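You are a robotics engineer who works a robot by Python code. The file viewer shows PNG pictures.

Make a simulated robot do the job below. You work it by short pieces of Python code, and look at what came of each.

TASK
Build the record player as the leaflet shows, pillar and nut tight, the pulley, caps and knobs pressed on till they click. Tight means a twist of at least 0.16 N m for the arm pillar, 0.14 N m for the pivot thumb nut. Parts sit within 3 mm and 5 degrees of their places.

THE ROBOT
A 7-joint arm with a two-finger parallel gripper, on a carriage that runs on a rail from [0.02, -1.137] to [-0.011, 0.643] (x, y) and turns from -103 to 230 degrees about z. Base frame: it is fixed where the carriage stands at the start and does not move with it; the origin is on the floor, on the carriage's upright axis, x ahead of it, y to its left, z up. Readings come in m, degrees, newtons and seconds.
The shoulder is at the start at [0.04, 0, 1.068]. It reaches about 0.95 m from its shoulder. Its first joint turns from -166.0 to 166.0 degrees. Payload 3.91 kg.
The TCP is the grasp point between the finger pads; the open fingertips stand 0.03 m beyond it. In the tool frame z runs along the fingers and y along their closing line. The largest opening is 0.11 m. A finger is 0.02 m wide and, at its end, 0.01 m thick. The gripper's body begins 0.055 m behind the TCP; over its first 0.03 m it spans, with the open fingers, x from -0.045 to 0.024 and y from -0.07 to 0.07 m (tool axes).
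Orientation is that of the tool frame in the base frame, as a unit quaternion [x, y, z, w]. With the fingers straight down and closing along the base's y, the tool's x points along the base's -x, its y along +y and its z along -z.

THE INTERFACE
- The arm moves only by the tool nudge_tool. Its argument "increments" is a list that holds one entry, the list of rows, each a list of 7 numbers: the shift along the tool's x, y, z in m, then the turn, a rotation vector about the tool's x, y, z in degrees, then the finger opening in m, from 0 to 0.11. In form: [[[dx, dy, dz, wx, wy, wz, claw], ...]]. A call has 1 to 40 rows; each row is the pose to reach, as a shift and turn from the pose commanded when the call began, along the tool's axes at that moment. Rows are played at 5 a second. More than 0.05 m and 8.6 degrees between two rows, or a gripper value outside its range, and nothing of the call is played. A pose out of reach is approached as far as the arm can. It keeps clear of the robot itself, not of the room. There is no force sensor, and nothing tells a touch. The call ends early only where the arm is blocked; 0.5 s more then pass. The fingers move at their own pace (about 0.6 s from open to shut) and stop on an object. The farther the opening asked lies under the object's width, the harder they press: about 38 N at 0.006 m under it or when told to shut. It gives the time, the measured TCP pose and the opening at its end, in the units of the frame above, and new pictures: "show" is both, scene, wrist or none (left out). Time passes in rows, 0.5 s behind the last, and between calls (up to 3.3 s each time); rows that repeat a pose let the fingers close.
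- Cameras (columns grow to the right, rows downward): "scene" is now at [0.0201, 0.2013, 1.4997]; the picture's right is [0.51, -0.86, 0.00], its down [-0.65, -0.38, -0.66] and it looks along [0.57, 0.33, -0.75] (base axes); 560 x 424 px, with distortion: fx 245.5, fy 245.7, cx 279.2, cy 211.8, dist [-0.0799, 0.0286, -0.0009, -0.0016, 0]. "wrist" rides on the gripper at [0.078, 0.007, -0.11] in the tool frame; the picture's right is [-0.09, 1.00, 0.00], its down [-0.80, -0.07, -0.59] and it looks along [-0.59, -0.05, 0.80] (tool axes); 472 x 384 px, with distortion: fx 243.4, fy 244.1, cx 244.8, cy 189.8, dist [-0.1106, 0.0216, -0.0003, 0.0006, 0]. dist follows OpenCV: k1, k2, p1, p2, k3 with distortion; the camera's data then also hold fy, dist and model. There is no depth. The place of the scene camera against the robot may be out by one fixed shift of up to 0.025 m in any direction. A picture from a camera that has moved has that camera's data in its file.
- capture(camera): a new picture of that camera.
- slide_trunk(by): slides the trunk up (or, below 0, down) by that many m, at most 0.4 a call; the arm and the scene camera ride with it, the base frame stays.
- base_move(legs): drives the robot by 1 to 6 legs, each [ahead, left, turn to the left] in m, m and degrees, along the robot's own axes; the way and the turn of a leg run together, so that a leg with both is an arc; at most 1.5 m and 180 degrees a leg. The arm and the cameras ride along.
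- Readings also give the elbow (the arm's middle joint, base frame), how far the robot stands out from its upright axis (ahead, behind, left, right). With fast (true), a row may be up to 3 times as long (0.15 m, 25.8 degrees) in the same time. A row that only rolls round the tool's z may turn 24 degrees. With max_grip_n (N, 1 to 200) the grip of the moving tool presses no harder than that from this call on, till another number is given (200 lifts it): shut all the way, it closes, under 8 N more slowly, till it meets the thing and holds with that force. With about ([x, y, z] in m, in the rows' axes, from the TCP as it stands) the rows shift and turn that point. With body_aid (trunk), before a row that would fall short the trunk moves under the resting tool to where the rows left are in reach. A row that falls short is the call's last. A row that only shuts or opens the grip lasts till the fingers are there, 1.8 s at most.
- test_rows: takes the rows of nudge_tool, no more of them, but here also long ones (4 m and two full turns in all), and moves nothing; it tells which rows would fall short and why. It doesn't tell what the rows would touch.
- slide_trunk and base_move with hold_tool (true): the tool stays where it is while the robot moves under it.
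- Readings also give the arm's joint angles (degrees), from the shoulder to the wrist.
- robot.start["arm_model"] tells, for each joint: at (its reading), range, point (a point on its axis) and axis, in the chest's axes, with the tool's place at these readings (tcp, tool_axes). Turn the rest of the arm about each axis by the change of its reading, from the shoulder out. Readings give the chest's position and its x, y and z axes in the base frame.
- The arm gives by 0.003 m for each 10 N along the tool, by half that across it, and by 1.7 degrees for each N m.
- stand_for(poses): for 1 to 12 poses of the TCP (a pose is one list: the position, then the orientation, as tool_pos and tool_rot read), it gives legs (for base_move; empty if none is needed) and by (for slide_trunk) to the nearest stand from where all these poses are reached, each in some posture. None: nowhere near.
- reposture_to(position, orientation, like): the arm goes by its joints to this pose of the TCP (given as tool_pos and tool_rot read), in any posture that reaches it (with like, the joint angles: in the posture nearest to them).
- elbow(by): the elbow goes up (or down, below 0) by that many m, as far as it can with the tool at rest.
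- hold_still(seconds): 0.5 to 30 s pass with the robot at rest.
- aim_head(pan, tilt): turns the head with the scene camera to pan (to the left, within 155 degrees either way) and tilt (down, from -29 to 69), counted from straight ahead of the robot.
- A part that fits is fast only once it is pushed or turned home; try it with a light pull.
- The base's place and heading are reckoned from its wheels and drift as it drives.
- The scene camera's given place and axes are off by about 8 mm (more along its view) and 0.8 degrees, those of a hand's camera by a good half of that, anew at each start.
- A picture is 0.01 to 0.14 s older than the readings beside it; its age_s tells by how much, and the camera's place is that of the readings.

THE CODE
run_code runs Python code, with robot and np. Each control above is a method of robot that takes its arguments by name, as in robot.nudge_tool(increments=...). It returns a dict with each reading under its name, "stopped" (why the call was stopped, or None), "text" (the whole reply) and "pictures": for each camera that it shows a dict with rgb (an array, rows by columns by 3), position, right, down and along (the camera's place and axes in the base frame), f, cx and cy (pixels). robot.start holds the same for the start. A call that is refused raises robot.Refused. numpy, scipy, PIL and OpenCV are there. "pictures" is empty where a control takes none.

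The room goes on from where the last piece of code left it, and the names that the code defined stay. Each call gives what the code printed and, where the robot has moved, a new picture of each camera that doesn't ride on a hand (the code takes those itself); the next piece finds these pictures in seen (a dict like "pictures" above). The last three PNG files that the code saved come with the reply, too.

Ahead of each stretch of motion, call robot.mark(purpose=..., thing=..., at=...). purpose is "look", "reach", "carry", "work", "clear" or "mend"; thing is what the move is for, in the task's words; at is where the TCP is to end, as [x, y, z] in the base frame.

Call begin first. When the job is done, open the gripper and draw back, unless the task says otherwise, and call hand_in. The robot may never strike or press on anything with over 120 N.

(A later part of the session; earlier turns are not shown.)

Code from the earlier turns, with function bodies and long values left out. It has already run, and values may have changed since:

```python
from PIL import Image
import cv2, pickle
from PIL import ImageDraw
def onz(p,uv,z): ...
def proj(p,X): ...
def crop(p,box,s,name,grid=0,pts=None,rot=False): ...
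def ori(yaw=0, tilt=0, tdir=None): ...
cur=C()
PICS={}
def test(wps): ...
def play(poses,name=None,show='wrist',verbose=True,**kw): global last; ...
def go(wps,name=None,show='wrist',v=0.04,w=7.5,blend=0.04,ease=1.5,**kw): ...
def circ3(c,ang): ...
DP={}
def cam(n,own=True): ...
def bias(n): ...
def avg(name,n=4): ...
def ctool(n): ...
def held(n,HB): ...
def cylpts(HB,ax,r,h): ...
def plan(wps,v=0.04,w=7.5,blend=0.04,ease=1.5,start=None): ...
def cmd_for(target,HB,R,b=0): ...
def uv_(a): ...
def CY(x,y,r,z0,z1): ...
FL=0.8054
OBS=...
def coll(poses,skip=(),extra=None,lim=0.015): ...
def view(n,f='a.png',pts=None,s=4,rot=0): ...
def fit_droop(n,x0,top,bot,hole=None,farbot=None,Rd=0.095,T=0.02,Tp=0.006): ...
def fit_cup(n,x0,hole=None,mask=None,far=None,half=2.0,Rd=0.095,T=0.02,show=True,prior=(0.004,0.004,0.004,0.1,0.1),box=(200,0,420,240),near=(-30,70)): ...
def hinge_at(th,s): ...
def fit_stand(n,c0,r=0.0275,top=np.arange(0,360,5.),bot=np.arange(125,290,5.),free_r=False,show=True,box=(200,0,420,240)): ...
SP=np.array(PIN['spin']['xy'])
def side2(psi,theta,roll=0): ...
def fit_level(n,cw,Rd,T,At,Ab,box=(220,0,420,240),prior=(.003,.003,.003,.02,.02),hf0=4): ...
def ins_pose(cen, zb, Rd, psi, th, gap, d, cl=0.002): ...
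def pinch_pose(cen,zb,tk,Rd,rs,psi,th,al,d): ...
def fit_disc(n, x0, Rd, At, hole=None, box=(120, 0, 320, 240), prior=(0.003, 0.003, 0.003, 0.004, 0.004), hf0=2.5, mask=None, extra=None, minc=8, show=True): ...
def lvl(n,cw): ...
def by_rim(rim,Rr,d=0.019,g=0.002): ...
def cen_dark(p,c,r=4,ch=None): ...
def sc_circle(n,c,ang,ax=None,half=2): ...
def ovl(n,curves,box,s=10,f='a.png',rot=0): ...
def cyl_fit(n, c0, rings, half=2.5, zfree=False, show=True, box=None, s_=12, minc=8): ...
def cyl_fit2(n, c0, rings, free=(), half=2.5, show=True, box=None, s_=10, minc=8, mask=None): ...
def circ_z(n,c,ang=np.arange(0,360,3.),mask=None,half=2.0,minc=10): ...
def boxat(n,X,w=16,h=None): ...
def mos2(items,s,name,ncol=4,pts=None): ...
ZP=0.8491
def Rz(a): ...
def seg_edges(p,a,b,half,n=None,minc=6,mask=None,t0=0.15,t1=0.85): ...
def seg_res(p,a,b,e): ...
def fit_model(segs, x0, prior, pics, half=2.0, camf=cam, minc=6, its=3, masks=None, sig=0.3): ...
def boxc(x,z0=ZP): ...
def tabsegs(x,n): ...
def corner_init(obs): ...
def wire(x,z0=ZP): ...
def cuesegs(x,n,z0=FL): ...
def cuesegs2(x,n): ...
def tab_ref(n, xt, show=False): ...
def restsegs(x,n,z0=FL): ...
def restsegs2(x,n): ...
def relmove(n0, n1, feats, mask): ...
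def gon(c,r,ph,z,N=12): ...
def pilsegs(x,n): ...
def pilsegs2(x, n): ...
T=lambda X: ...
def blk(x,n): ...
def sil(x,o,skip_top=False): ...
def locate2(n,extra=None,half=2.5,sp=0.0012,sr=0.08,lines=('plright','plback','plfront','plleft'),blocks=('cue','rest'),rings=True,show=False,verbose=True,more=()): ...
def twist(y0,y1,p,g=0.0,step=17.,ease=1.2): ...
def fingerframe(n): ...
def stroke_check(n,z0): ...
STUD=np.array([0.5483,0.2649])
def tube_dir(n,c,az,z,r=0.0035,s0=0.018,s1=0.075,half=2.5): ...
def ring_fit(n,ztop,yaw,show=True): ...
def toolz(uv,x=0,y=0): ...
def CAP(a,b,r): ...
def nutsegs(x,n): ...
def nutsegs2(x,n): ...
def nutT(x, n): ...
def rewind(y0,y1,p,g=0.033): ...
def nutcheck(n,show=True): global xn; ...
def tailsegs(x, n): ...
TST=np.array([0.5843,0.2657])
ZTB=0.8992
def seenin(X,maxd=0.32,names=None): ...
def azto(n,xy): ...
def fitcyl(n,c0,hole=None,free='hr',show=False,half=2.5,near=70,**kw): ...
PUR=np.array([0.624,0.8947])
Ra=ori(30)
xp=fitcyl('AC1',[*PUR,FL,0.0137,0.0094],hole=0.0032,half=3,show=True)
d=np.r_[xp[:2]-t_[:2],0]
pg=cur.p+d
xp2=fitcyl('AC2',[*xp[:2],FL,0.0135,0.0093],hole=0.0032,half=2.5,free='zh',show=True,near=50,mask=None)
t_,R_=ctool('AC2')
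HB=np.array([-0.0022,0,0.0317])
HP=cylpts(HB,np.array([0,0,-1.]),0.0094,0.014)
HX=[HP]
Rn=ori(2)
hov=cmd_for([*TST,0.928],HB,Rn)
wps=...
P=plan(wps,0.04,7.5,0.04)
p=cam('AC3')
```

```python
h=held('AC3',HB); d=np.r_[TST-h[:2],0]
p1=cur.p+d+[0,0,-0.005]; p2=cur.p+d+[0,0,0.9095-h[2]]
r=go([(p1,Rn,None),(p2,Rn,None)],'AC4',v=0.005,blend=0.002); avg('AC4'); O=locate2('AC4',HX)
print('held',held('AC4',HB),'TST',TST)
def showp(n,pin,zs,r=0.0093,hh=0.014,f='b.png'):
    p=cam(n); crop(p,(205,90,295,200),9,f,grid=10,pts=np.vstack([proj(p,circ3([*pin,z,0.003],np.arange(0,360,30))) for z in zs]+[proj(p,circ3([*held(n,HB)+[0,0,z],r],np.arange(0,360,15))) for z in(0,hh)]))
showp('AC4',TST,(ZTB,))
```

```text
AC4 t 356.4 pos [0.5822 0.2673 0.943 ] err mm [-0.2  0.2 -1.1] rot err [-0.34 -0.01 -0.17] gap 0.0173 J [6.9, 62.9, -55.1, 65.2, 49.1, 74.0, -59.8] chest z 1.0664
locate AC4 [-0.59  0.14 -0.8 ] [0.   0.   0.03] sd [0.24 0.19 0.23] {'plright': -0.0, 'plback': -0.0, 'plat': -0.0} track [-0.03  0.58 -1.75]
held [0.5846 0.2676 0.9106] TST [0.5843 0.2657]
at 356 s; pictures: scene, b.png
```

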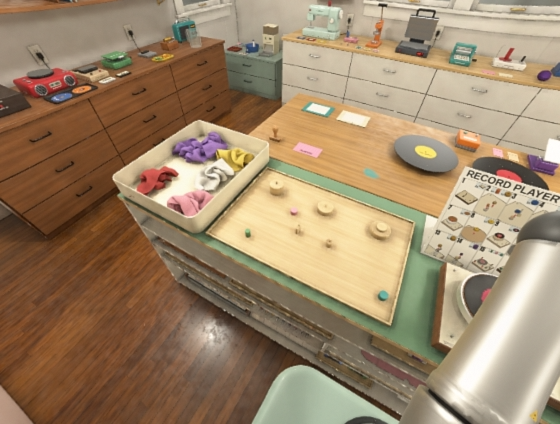

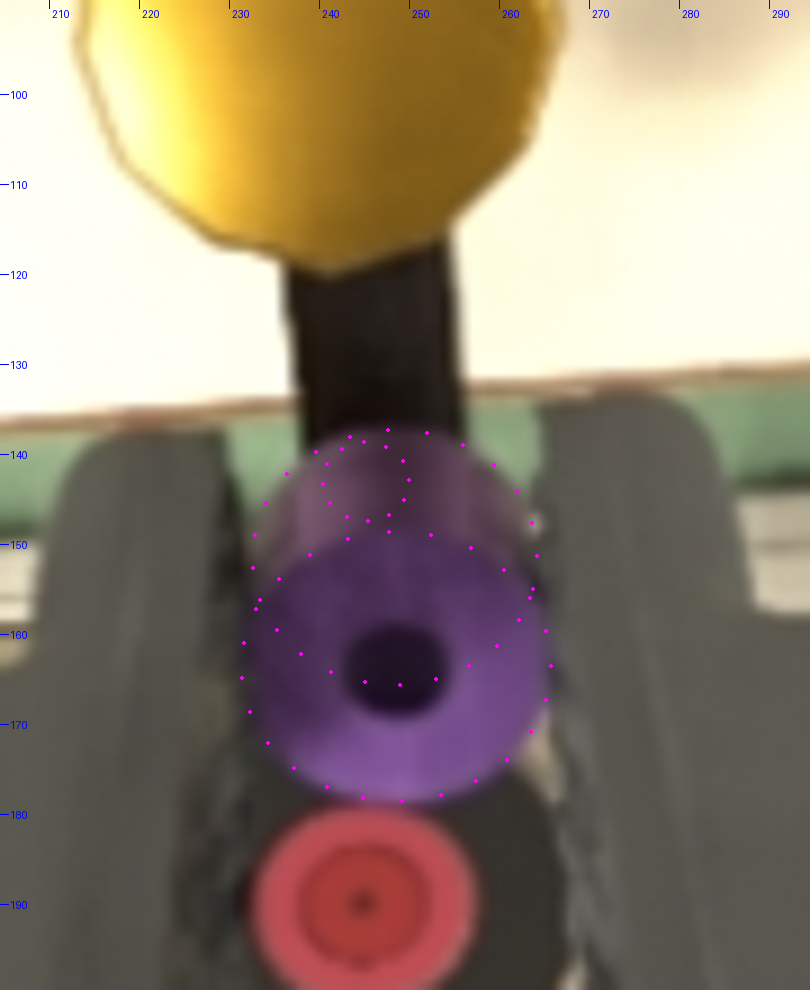

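```python
def tailaz(n,show=True):
    def sg(x,n):
        az,off=x; u=np.r_[uv_(az)[:2],0]; v=np.array([-u[1],u[0],0]); c=np.r_[STUD[:2],ZTB]+off*v
        return [(c+0.012*u+s*0.0055*v,c+0.028*u+s*0.0055*v) for s in(1,-1)]+[(c-0.05*u+s*0.003*v+[0,0,0.0033],c-0.02*u+s*0.003*v+[0,0,0.0033]) for s in(1,-1)]
    x,E=fit_model(sg,[1.4,0],np.array([3,0.0005]),[n],half=3,minc=15)
    if show: view(n,'a.png',s=3,pts=np.vstack([proj(cam(n),np.linspace(a,b,6)) for a,b in sg(x,n)]))
    return x
tailaz('AC3'); tailaz('AC4')
```

```text
fit [ 1.578  -0.0002] 
 sd [0.1301 0.0001] cost 3.3
{'AC3': [-0.3, 0.3, 0.1, -0.1]}
fit [2.5153 0.0008] 
 sd [0.1262 0.0001] cost 6.4
{'AC4': [-0.4, 0.4, 0.1, -0.1]}
at 356 s; pictures: a.png
```

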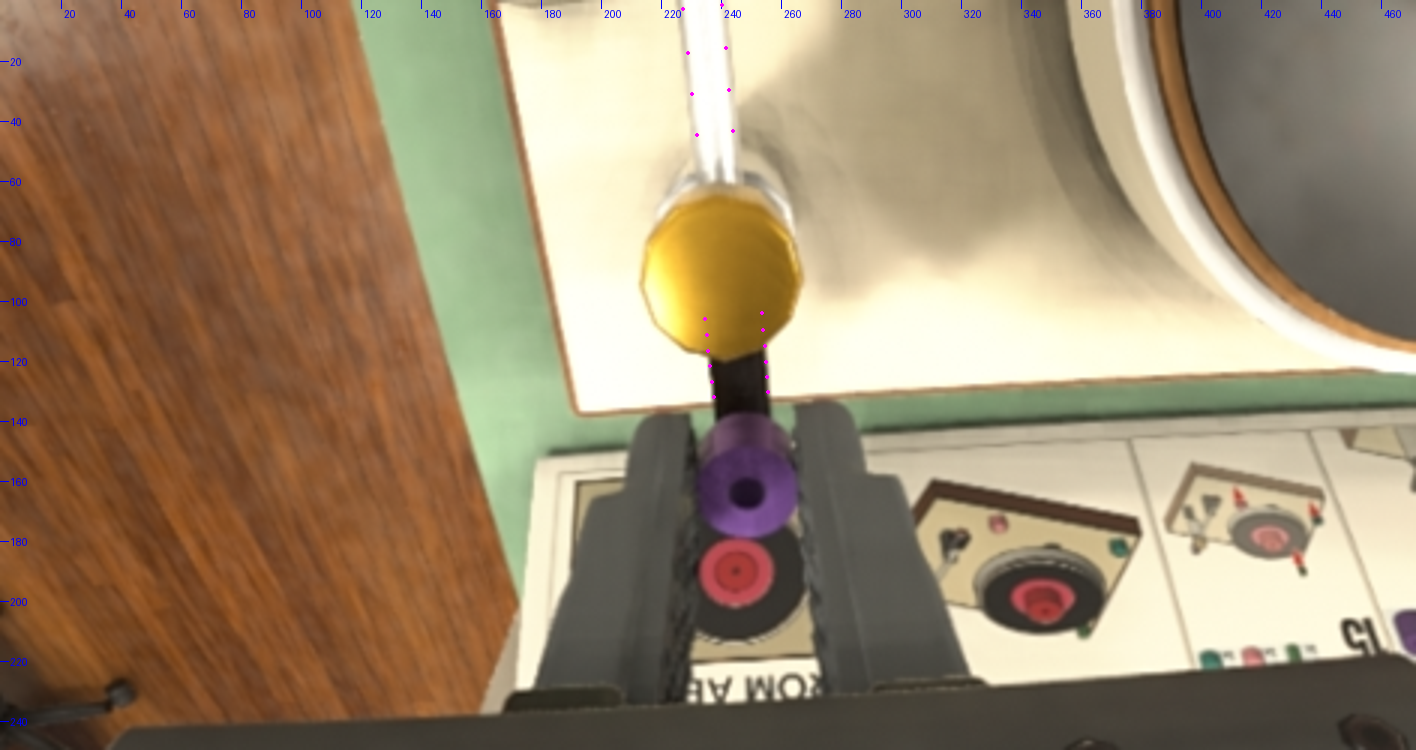

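```python
robot.mark(purpose='work',thing='purple counterweight',at=list(cmd_for([*TST,ZTB],HB,Rn)))
p1=cur.p+[-0.0002,-0.0010,-0.002]; p2=cur.p+[-0.0002,-0.0010,-0.008]
r=go([(p1,Rn,None),(p2,Rn,None)],'AC5',v=0.004,blend=0.001); avg('AC5'); O=locate2('AC5',HX)
print('held',held('AC5',HB),'TST',TST); tailaz('AC5'); showp('AC5',TST,(ZTB,))
```

```text
AC5 t 357.4 pos [0.5825 0.2664 0.9364] err mm [0.3 0.3 0.3] rot err [-0.34 -0.01 -0.17] gap 0.0173 J [7.2, 63.3, -54.7, 65.4, 49.3, 73.3, -60.0] chest z 1.0664
locate AC5 [-0.63  0.62  0.63] [0.01 0.   0.01] sd [0.22 0.19 0.21] {'plright': -0.0, 'plback': 0.0, 'plat': -0.0} track [-0.38  0.16 -0.89]
held [0.584  0.2662 0.9035] TST [0.5843 0.2657]
fit [ 2.0654 -0.0001] 
 sd [0.1248 0.0001] cost 8.3
{'AC5': [-0.4, 0.5, 0.2, -0.2]}
at 357 s; pictures: scene, a.png, b.png
```

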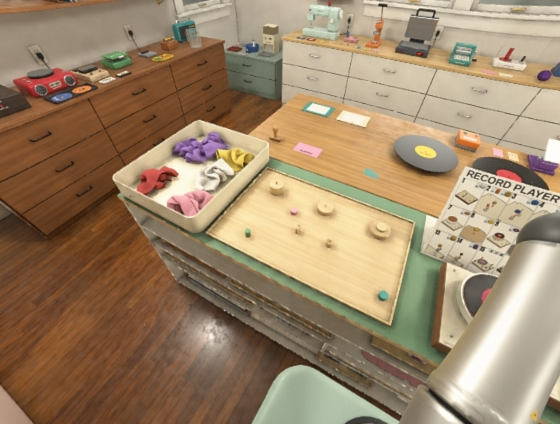

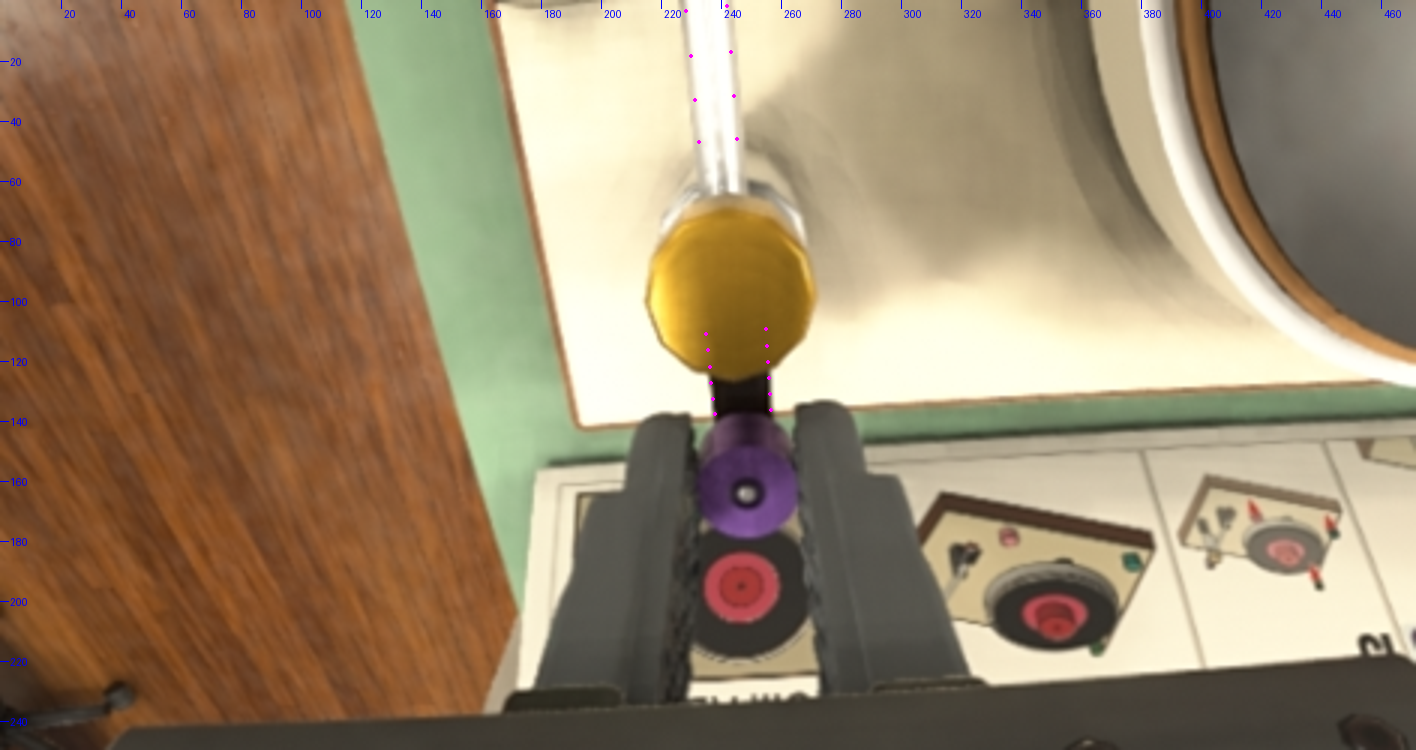

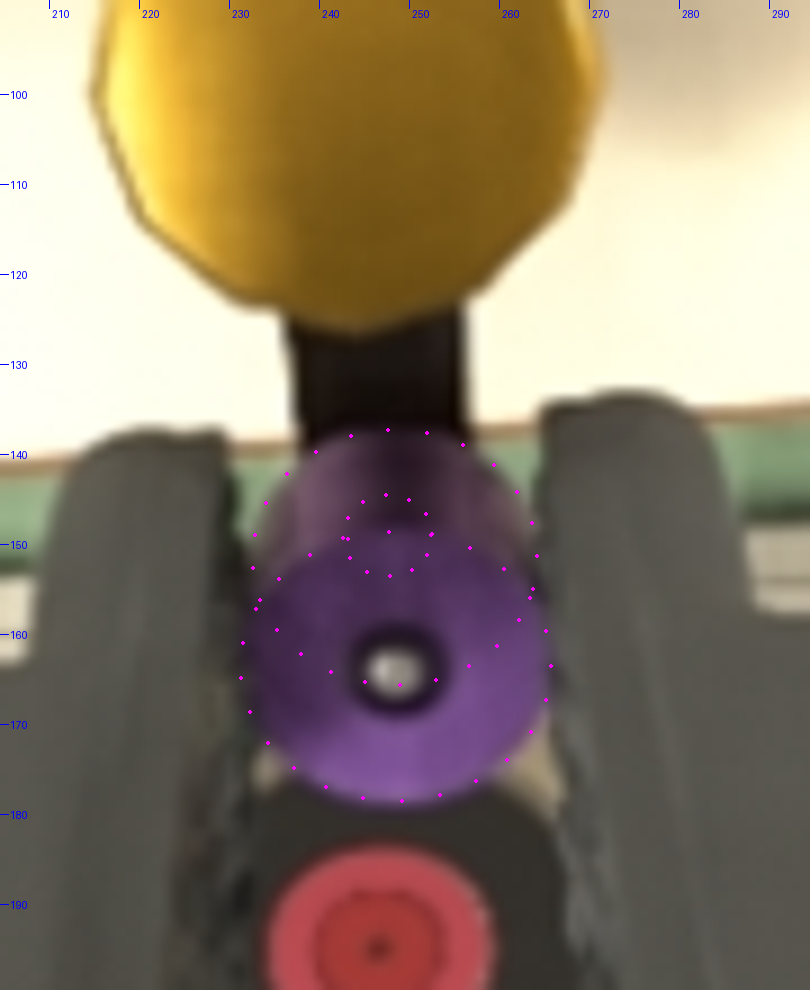

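```python
p2=cur.p+[0,-0.0002,-0.0083]
r=go([(p2,Rn,None)],'AC6',v=0.003,blend=0.001); avg('AC6'); O=locate2('AC6',HX)
print('held',held('AC6',HB),'TST',TST); tailaz('AC6'); showp('AC6',TST,(ZTB,))
```

```text
AC6 t 358.6 pos [0.583  0.2654 0.9312] err mm [ 0.8 -0.5  3.4] rot err [-0.34 -0.01 -0.05] gap 0.0173 J [7.2, 63.6, -54.4, 65.4, 49.3, 72.9, -60.0] chest z 1.0665
locate AC6 [ 0.86 -0.54 -0.12] [ 0.   -0.    0.01] sd [0.21 0.17 0.2 ] {'plright': -0.0, 'plback': -0.0, 'plat': 0.0} track [0.   0.54 3.25]
held [0.5844 0.2663 0.8993] TST [0.5843 0.2657]
fit [ 2.1506 -0.0002] 
 sd [0.1241 0.0001] cost 9.2
{'AC6': [-0.4, 0.5, 0.2, -0.2]}
at 359 s; pictures: scene, a.png, b.png
```

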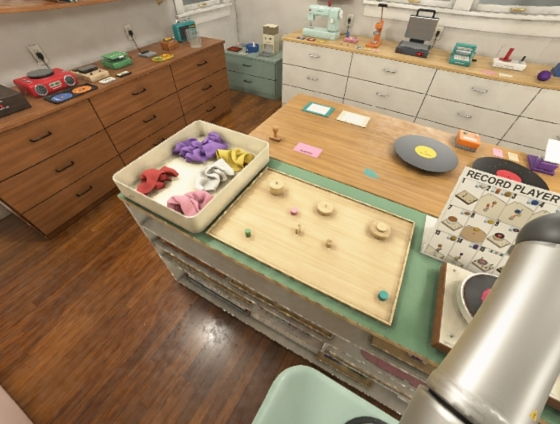

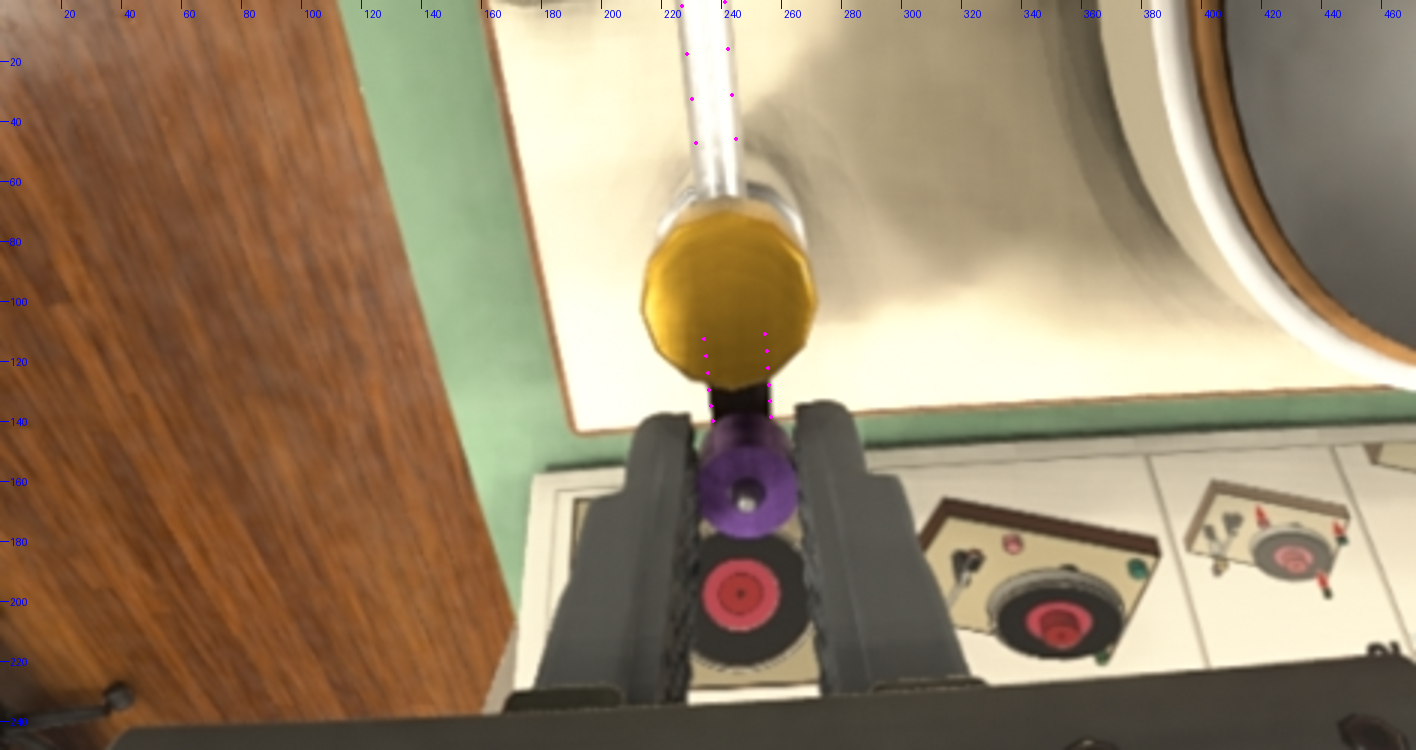

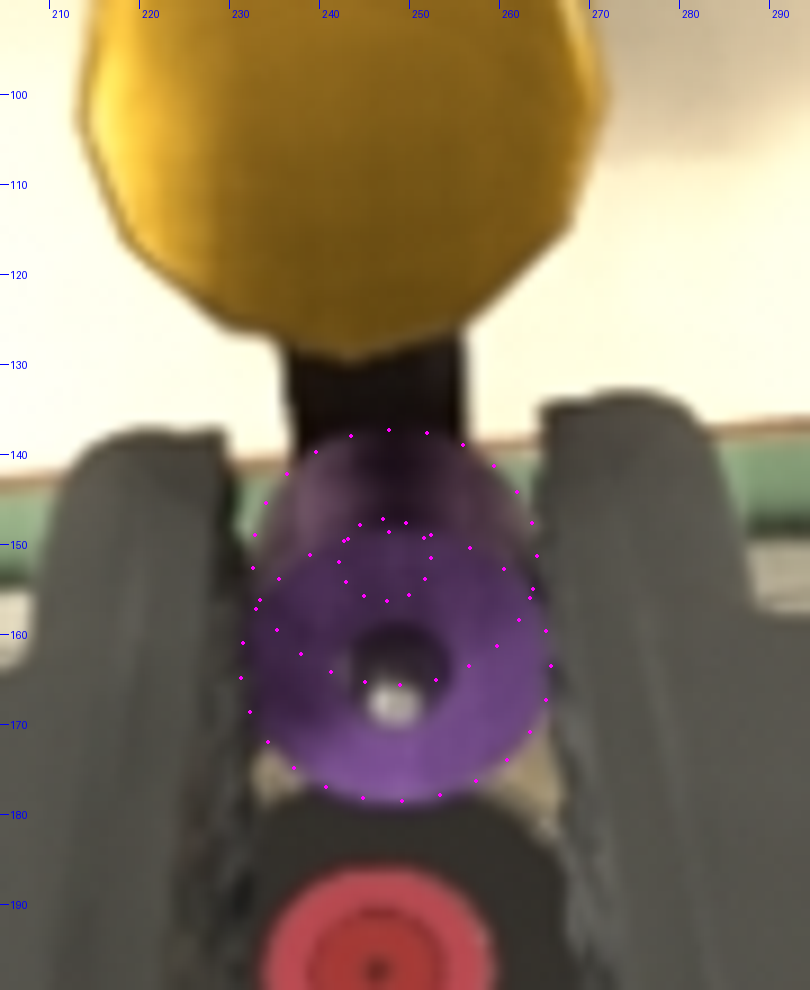

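```python
p2=cur.p+[0,0,0.0064]
r=go([(p2,Rn,None)],'AC7',v=0.004,blend=0.001); avg('AC7'); O=locate2('AC7',HX)
print('held',held('AC7',HB),'TST',TST); tailaz('AC7',False)
mos2([(n,(215,100,280,190)) for n in('AC5','AC6','AC7')],7,'b.png',ncol=3)
```

```text
AC7 t 359.7 pos [0.5821 0.2668 0.9333] err mm [-0.1  0.9 -0.9] rot err [-0.35  0.22 -0.17] gap 0.0173 J [7.2, 63.4, -54.4, 65.4, 49.1, 73.0, -59.9] chest z 1.0663
locate AC7 [0.1  0.47 0.28] [0.01 0.   0.01] sd [0.21 0.18 0.2 ] {'plright': -0.0, 'plback': 0.0, 'plat': -0.0} track [-0.28  0.47 -1.47]
held [0.5841 0.2663 0.901 ] TST [0.5843 0.2657]
fit [ 2.0442 -0.0002] 
 sd [0.1289 0.0001] cost 8.9
{'AC7': [-0.4, 0.5, 0.2, -0.2]}
at 360 s; pictures: scene, b.png
```

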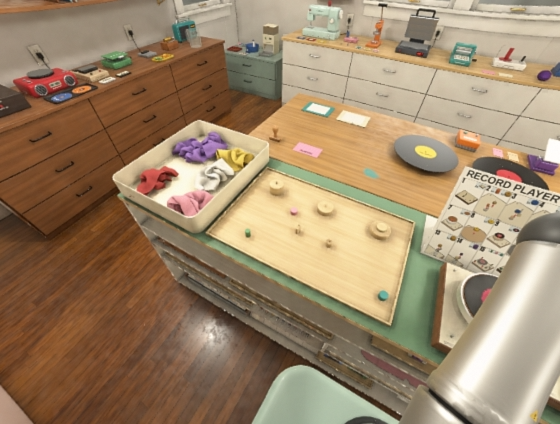

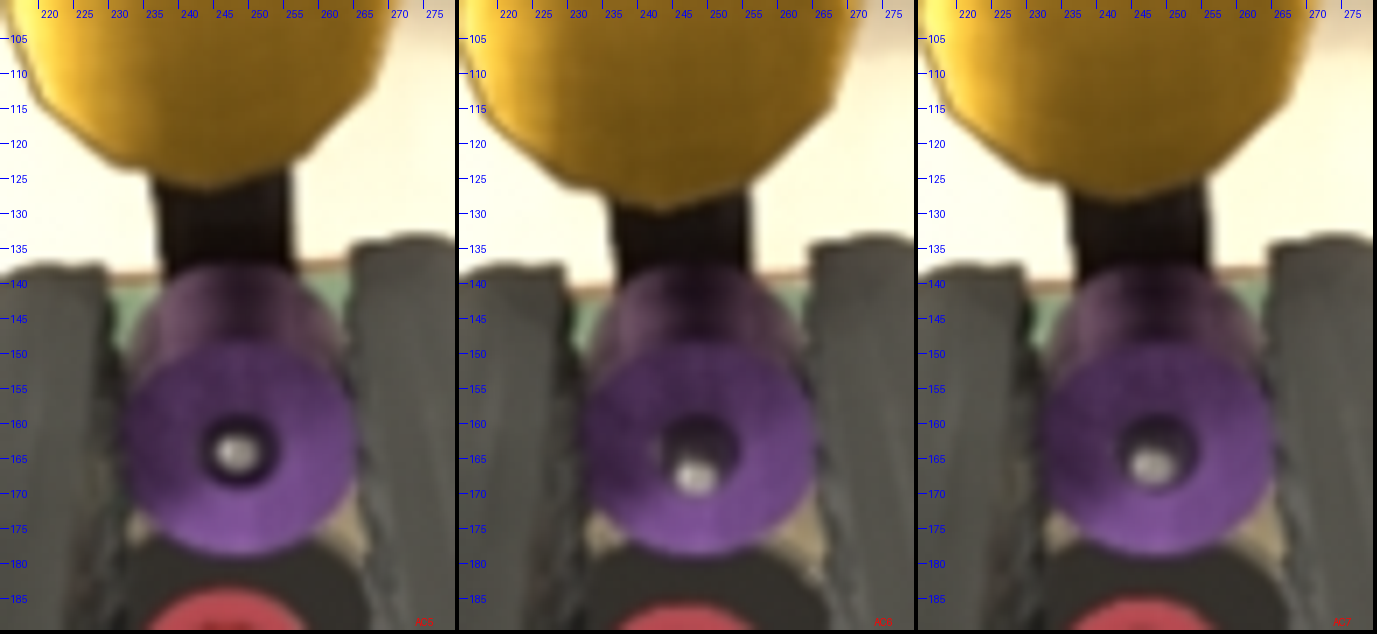

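```python
def leaf(n,y0,y1,z0,z1,s=5000):
    ys=np.arange(y1,y0,-1/s); L=np.hypot(1,0.573); zs=np.arange(z1,z0,-1/s/L)
    Y,Z=np.meshgrid(ys,zs); X=0.626+0.573*(Z-0.8); q=cam(n); uv=proj(q,np.c_[X.ravel(),Y.ravel(),Z.ravel()]).reshape(*Y.shape,2).astype(np.float32)
    return cv2.remap(PICS[n]['rgb'],uv[...,0],uv[...,1],cv2.INTER_CUBIC)
Xl=[0.626+0.573*0.05,0.47,0.85]; S=seenin(Xl,0.45); print(S)
ims=[]
for d,n in S[:4]:
    im=Image.fromarray(leaf(n,0.36,0.60,0.80,0.92,3000)); ImageDraw.Draw(im).text((5,5),n,fill=(255,0,0)); ims.append(np.array(im))
Image.fromarray(np.vstack([np.hstack(ims[:2]),np.hstack(ims[2:4])])).save('a.png')
import os; print(sorted(f for f in os.listdir('.') if f.endswith('png')))
```

```text
[(0.239, 'L2'), (0.303, 'AC7'), (0.304, 'AC5'), (0.307, 'AC4'), (0.319, 'AC3'), (0.32, 'AB13'), (0.32, 'AB8'), (0.321, 'AB10'), (0.322, 'AB6'), (0.324, 'AA5'), (0.335, 'AA4')]
['a.png', 'b.png', 'c.png']
at 360 s; pictures: a.png
```

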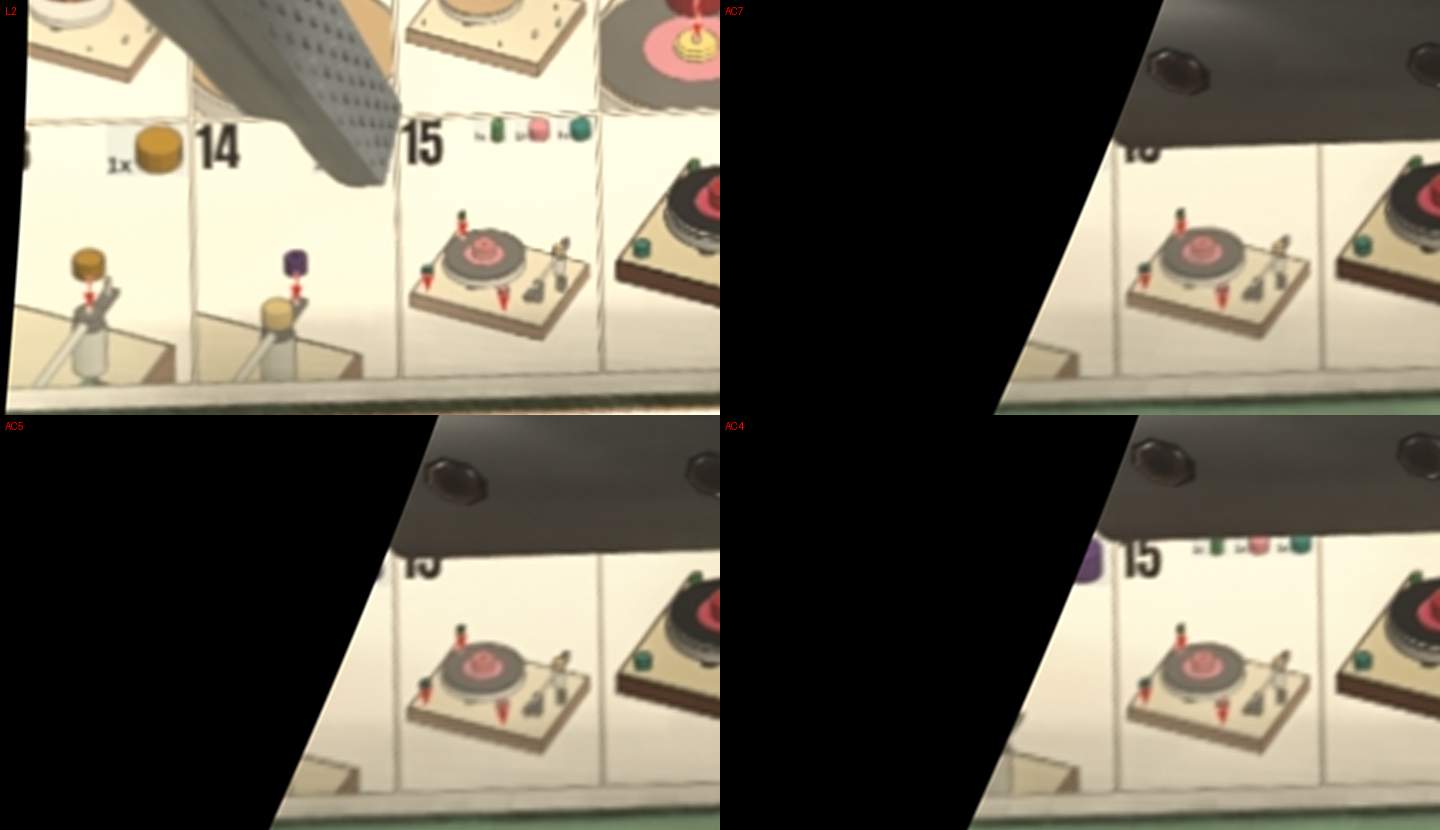

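```python
Xl=[0.575,0.518,0.856]; S=seenin(Xl,0.30); print(S)
mos2([(n,boxat(n,Xl,20)) for d,n in S[:12]],7,'a.png',ncol=4,pts=np.array([[0.575,0.518,ZP]]))
Xg=[0.3936,1.1455,0.82]; S2=seenin(Xg,0.30); print(S2)
mos2([(n,boxat(n,Xg,30)) for d,n in S2[:8]],5,'b.png',ncol=4)
```

```text
[(0.215, 'L2'), (0.242, 'T5'), (0.245, 'V4'), (0.245, 'V5'), (0.249, 'T4'), (0.258, 'V3'), (0.268, 'T3')]
[(0.198, 'V1')]
at 360 s; pictures: a.png, b.png
```

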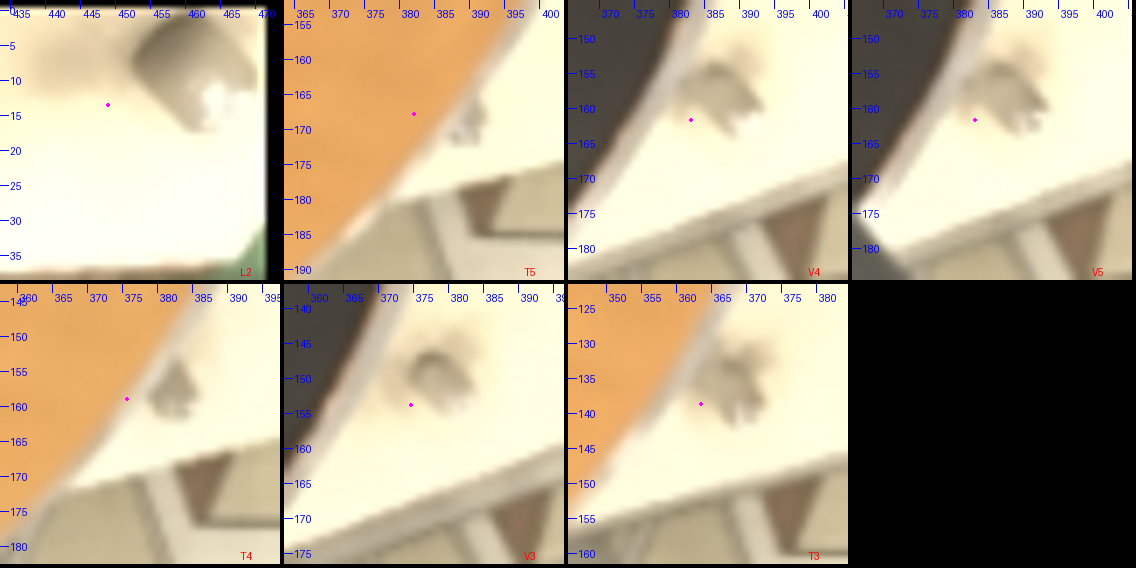

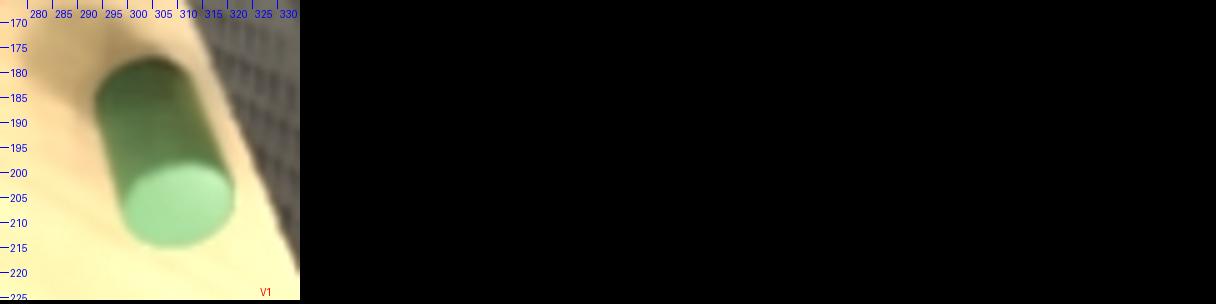

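```python
for n,uv in [('V4',(386.3,156.8)),('V5',(386.3,156.8)),('V3',(377.5,149.3)),('T3',(366.3,136)),('L2',(457.5,5.5))]: print(n,onz(cam(n),uv,ZP), n in DP)
xg=fitcyl('V1',[0.3936,1.1455,FL,0.029,0.0087],half=3,show=True)
S=seenin([0.572,0.524,0.856],0.42); print(S)
mos2([(n,boxat(n,[0.572,0.524,0.854],16)) for d,n in S[7:19]],8,'b.png',ncol=4,pts=np.array([[0.572,0.524,ZP]]))
print({k:round(float(f(np.array([[0.3936,1.1455,0.82]])).min()),4) for k,f in OBS.items() if f(np.array([[0.3936,1.1455,0.82]])).min()<0.12})
```

```text
V4 [0.571  0.5215 0.8491] True
V5 [0.5711 0.5214 0.8491] True
V3 [0.5712 0.5214 0.8491] True
T3 [0.5726 0.5208 0.8491] True
L2 [0.5704 0.5205 0.8491] True
V1 fit [0.3929 1.1461 0.8054 0.0281 0.0083] n [24, 27, 15] cost 7.4 res [-0.02, 0.0, 0.0]
[(0.241, 'T5'), (0.245, 'V4'), (0.245, 'V5'), (0.248, 'T4'), (0.258, 'V3'), (0.268, 'T3'), (0.277, 'C7')]
Traceback (most recent call last):
  File "code225", line 4, in <module>
    mos2([(n,boxat(n,[0.572,0.524,0.854],16)) for d,n in S[7:19]],8,'b.png',ncol=4,pts=np.array([[0.572,0.524,ZP]]))
    ~~~~^^^^^^^^^^^^^^^^^^^^^^^^^^^^^^^^^^^^^^^^^^^^^^^^^^^^^^^^^^^^^^^^^^^^^^^^^^^^^^^^^^^^^^^^^^^^^^^^^^^^^^^^^^^^
  File "code140", line 9, in mos2
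    H=max(i.shape[0] for i in ims); W=max(i.shape[1] for i in ims); ims=[np.pad(i,((0,H-i.shape[0]+4),(0,W-i.shape[1]+4),(0,0))) for i in ims]
ValueError: max() iterable argument is empty
at 360 s; pictures: a.png
```

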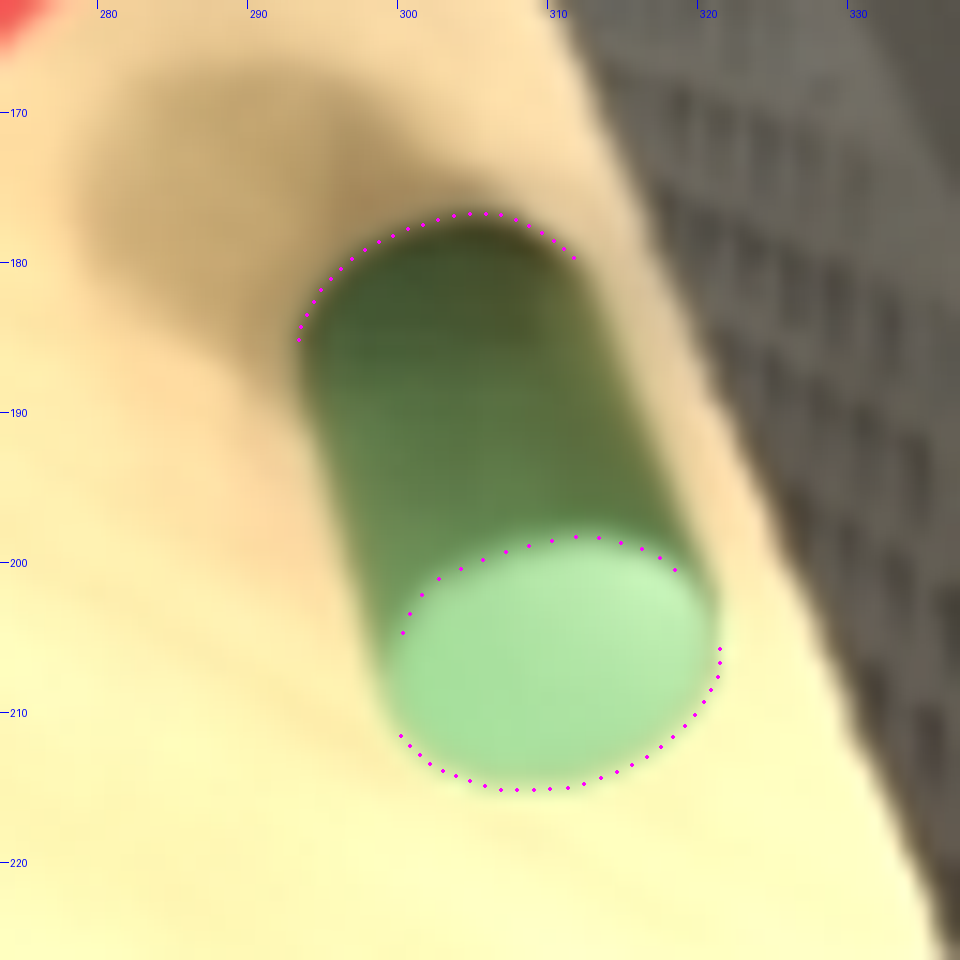

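```python
LAMP=np.array([0.571,0.5213]); GRN=xg[:2].copy()
p2=cur.p+[0,-0.0002,-0.0042]
r=go([(p2,Rn,None)],'AC8',v=0.004,blend=0.001); avg('AC8'); O=locate2('AC8',HX)
print('held',held('AC8',HB),'TST',TST); tailaz('AC8',False)
mos2([(n,(215,100,280,190)) for n in('AC6','AC7','AC8')],7,'b.png',ncol=3)
OBS['cw']=CY(*TST,0.0095,0.899,0.918); OBS['lamp']=CY(*LAMP,0.003,ZP,0.863); OBS['weight']=CY(*SP,0.026,0.89,0.923); OBS['plat2']=CY(*SP,0.095,0.871,0.897)
Ra=ori(75); hov=np.array([*GRN,0.877])
wps=[(cur.p+[0,0,0.05],cur.R,None),(np.array([0.56,0.42,1.0]),ori(15),None),(np.array([0.42,1.07,0.96]),ori(68),None),(hov+[0,0,0.025],Ra,None),(hov,Ra,None)]
P=[(cur.p.copy(),cur.R,0.032)]+plan(wps,0.04,7.5,0.04,start=(cur.p,cur.R,0.032)); print(len(P)); print(coll(P+[(np.array([*GRN,0.8404]),Ra,0.032)],skip=('red','rest'),lim=0.03)); print(test(wps))
```

```text
AC8 t 360.4 pos [0.5811 0.2659 0.931 ] err mm [-1.1  0.2  1. ] rot err [-0.46 -0.01 -0.05] gap 0.0173 J [7.3, 63.5, -54.2, 65.5, 49.2, 72.8, -59.9] chest z 1.0665
locate AC8 [-0.58  0.21  0.83] [0.01 0.   0.02] sd [0.22 0.18 0.2 ] {'plright': -0.0, 'plback': -0.0, 'plat': -0.0} track [0.05 0.77 1.12]
held [0.5844 0.2664 0.8994] TST [0.5843 0.2657]
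fit [ 2.0606 -0.0001] 
 sd [0.1234 0.0001] cost 7.5
{'AC8': [-0.4, 0.5, 0.2, -0.2]}
28
{'fing-floor': 6.0, 'fing-green': 6.2, 'fing-cw': 6.5, 'fing-tail': 9.8, 'fing-table': 10.4, 'fing-tstud': 12.9, 'fing-nut': 15.4, 'fing-pillar': 15.4, 'fing-ring': 16.6, 'fing-tube': 25.1, 'fing-pstud': 25.6}
every row is in reach
None
at 360 s; pictures: scene, b.png
```

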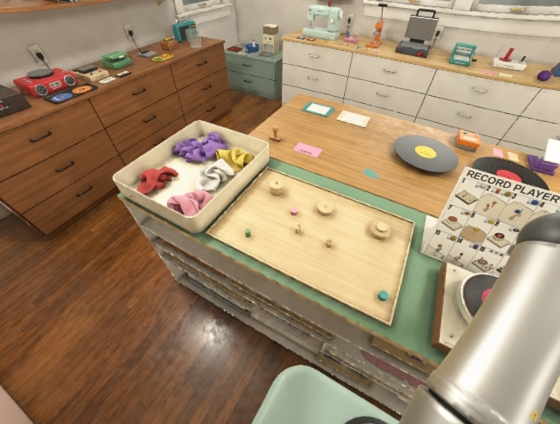

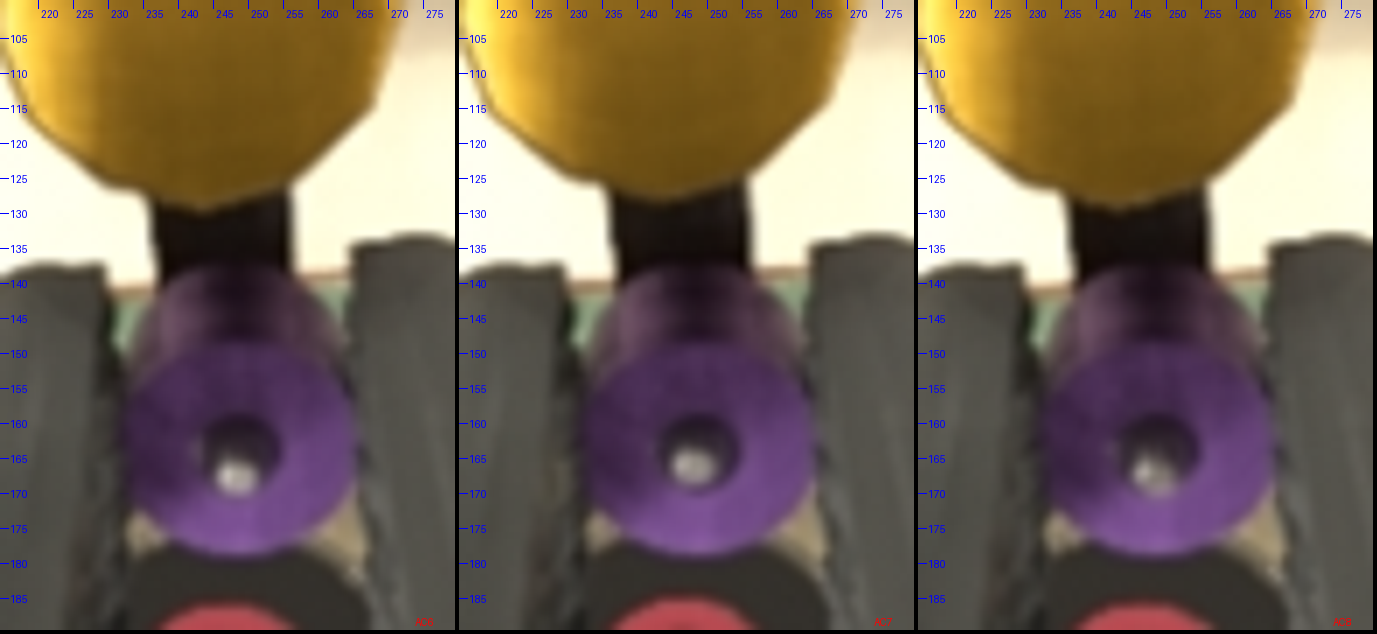

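```python
robot.mark(purpose='clear',thing='purple counterweight',at=list(cur.p+[0,0,0.05]))
robot.mark(purpose='reach',thing='green lamp cap',at=[*GRN,0.8404])
r=play(P,'AD1'); avg('AD1')
xg=fitcyl('AD1',[*GRN,FL,0.028,0.0083],half=3,show=True); print(ctool('AD1')[0])
view('AD1','b.png',s=3)
```

```text
AD1 t 366.7 pos [0.393  1.1461 0.8772] err mm [0.1 0.  0.2] rot err [0.   0.   0.05] gap 0.0324 J [-78.7, 59.7, -41.7, 74.9, 41.1, 60.6, -44.1] chest z 1.0662
AD1 fit [0.3929 1.1454 0.8054 0.0285 0.0087] n [24, 27, 12] cost 19.9 res [-0.08, 0.02, 0.35]
[0.3916 1.1464 0.8782]
at 367 s; pictures: scene, a.png, b.png
```

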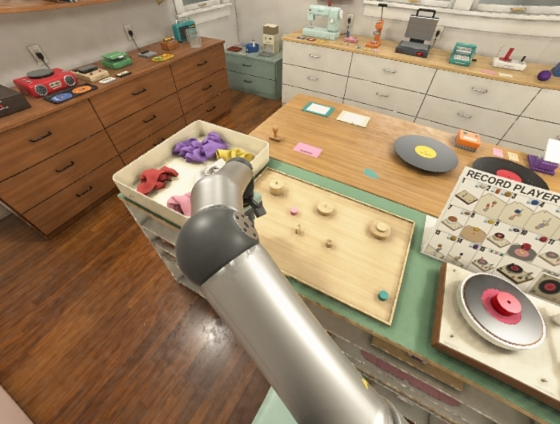

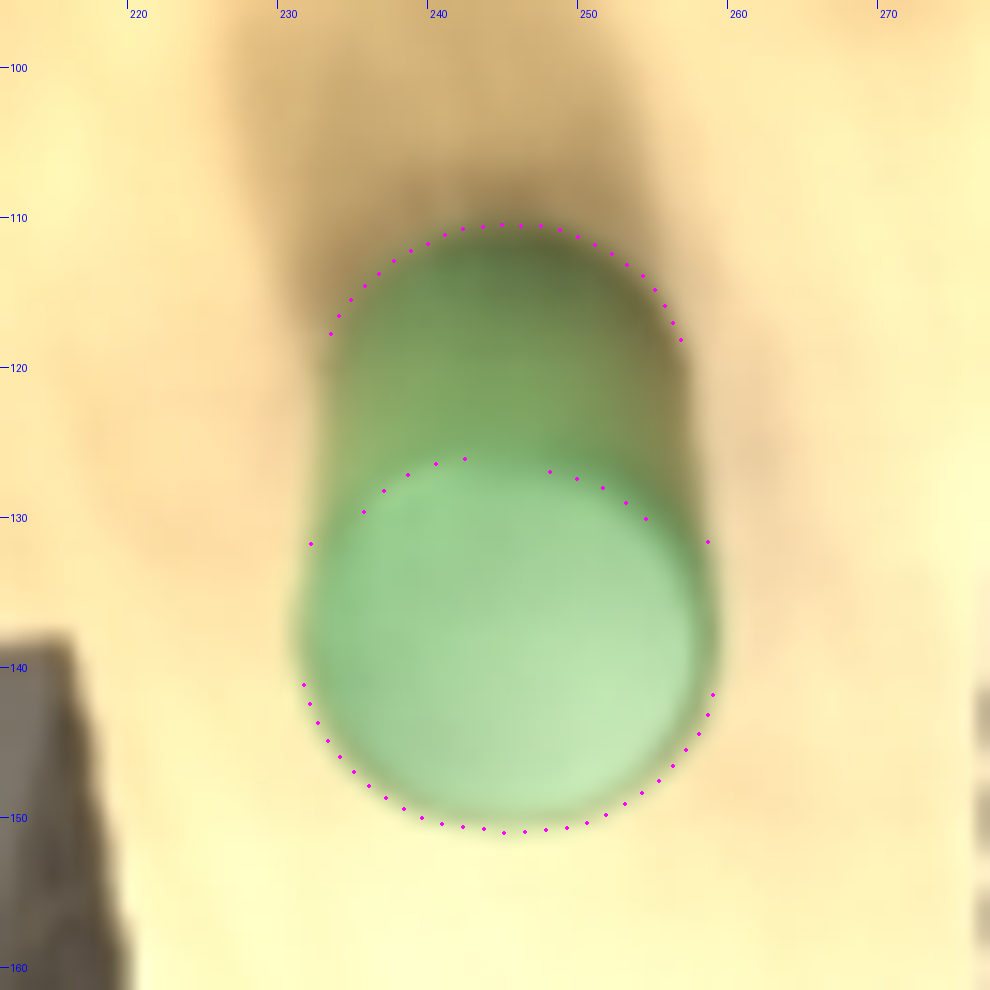

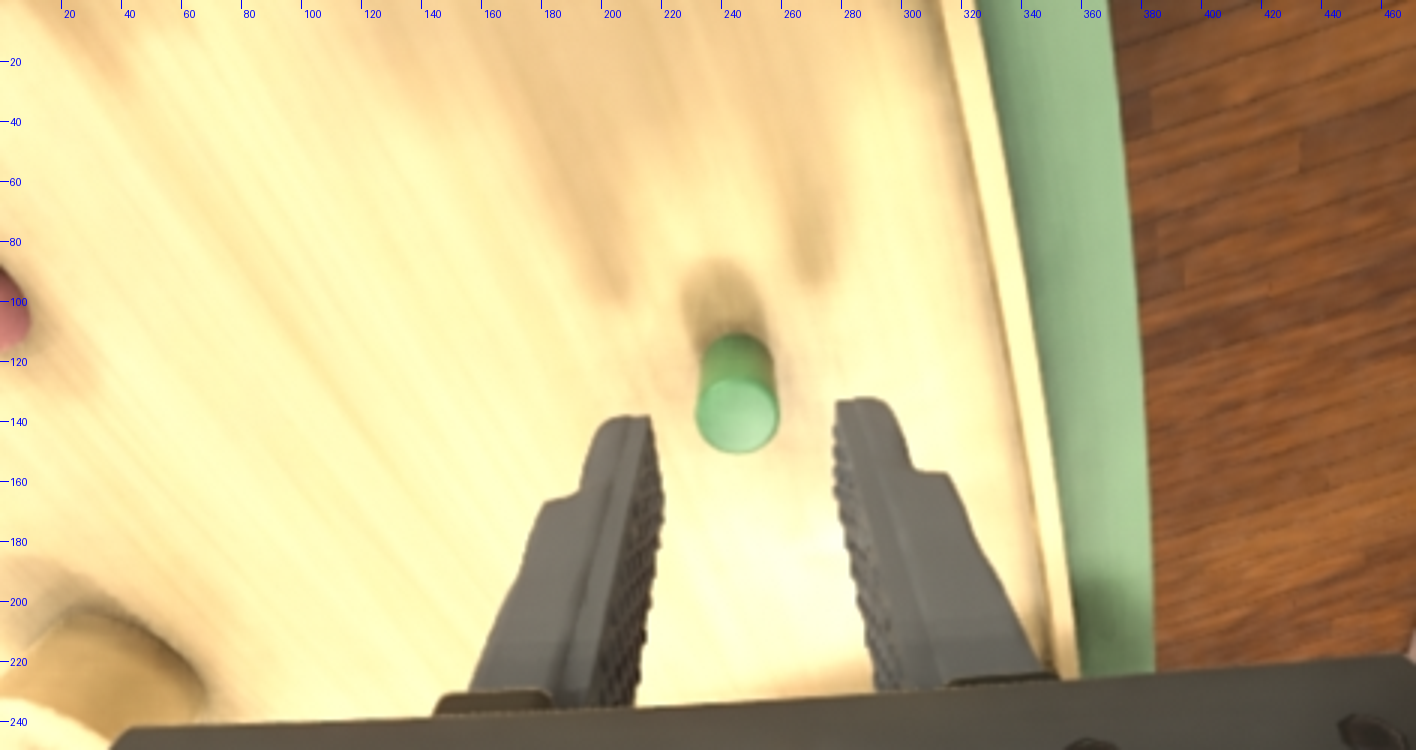

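```python
t_=ctool('AD1')[0]; d=np.r_[xg[:2]-t_[:2],0]*0.6; pg=cur.p+d; pg[2]=0.8404
P=plan([(pg,Ra,None)],0.012,7.5,0.005)+[(pg,Ra,0.0)]
r=play(P,'AD2'); avg('AD2'); print(ctool('AD2')[0])
xg2=fitcyl('AD2',[*xg[:2],FL,0.0283,0.0086],half=3,free='zh',show=True,near=50,mask=None,box=(215,115,282,205))
t_,R_=ctool('AD2'); print('HB',R_.inv().apply(xg2[:3]-t_))
```

```text
AD2 t 368.6 pos [0.3939 1.1452 0.8411] err mm [ 0.3 -0.2  0.7] rot err [ 0.    0.   -0.11] gap 0.0169 J [-77.3, 62.7, -39.5, 74.7, 42.0, 57.3, -44.6] chest z 1.0662
[0.3935 1.1464 0.8396]
AD2 fit [0.3943 1.1489 0.797  0.0316 0.0086] n [17, 26, 12] cost 15.7 res [-0.02, 0.06, 0.05]
HB [-0.0027 -0.0001  0.0426]
at 369 s; pictures: scene, a.png
```

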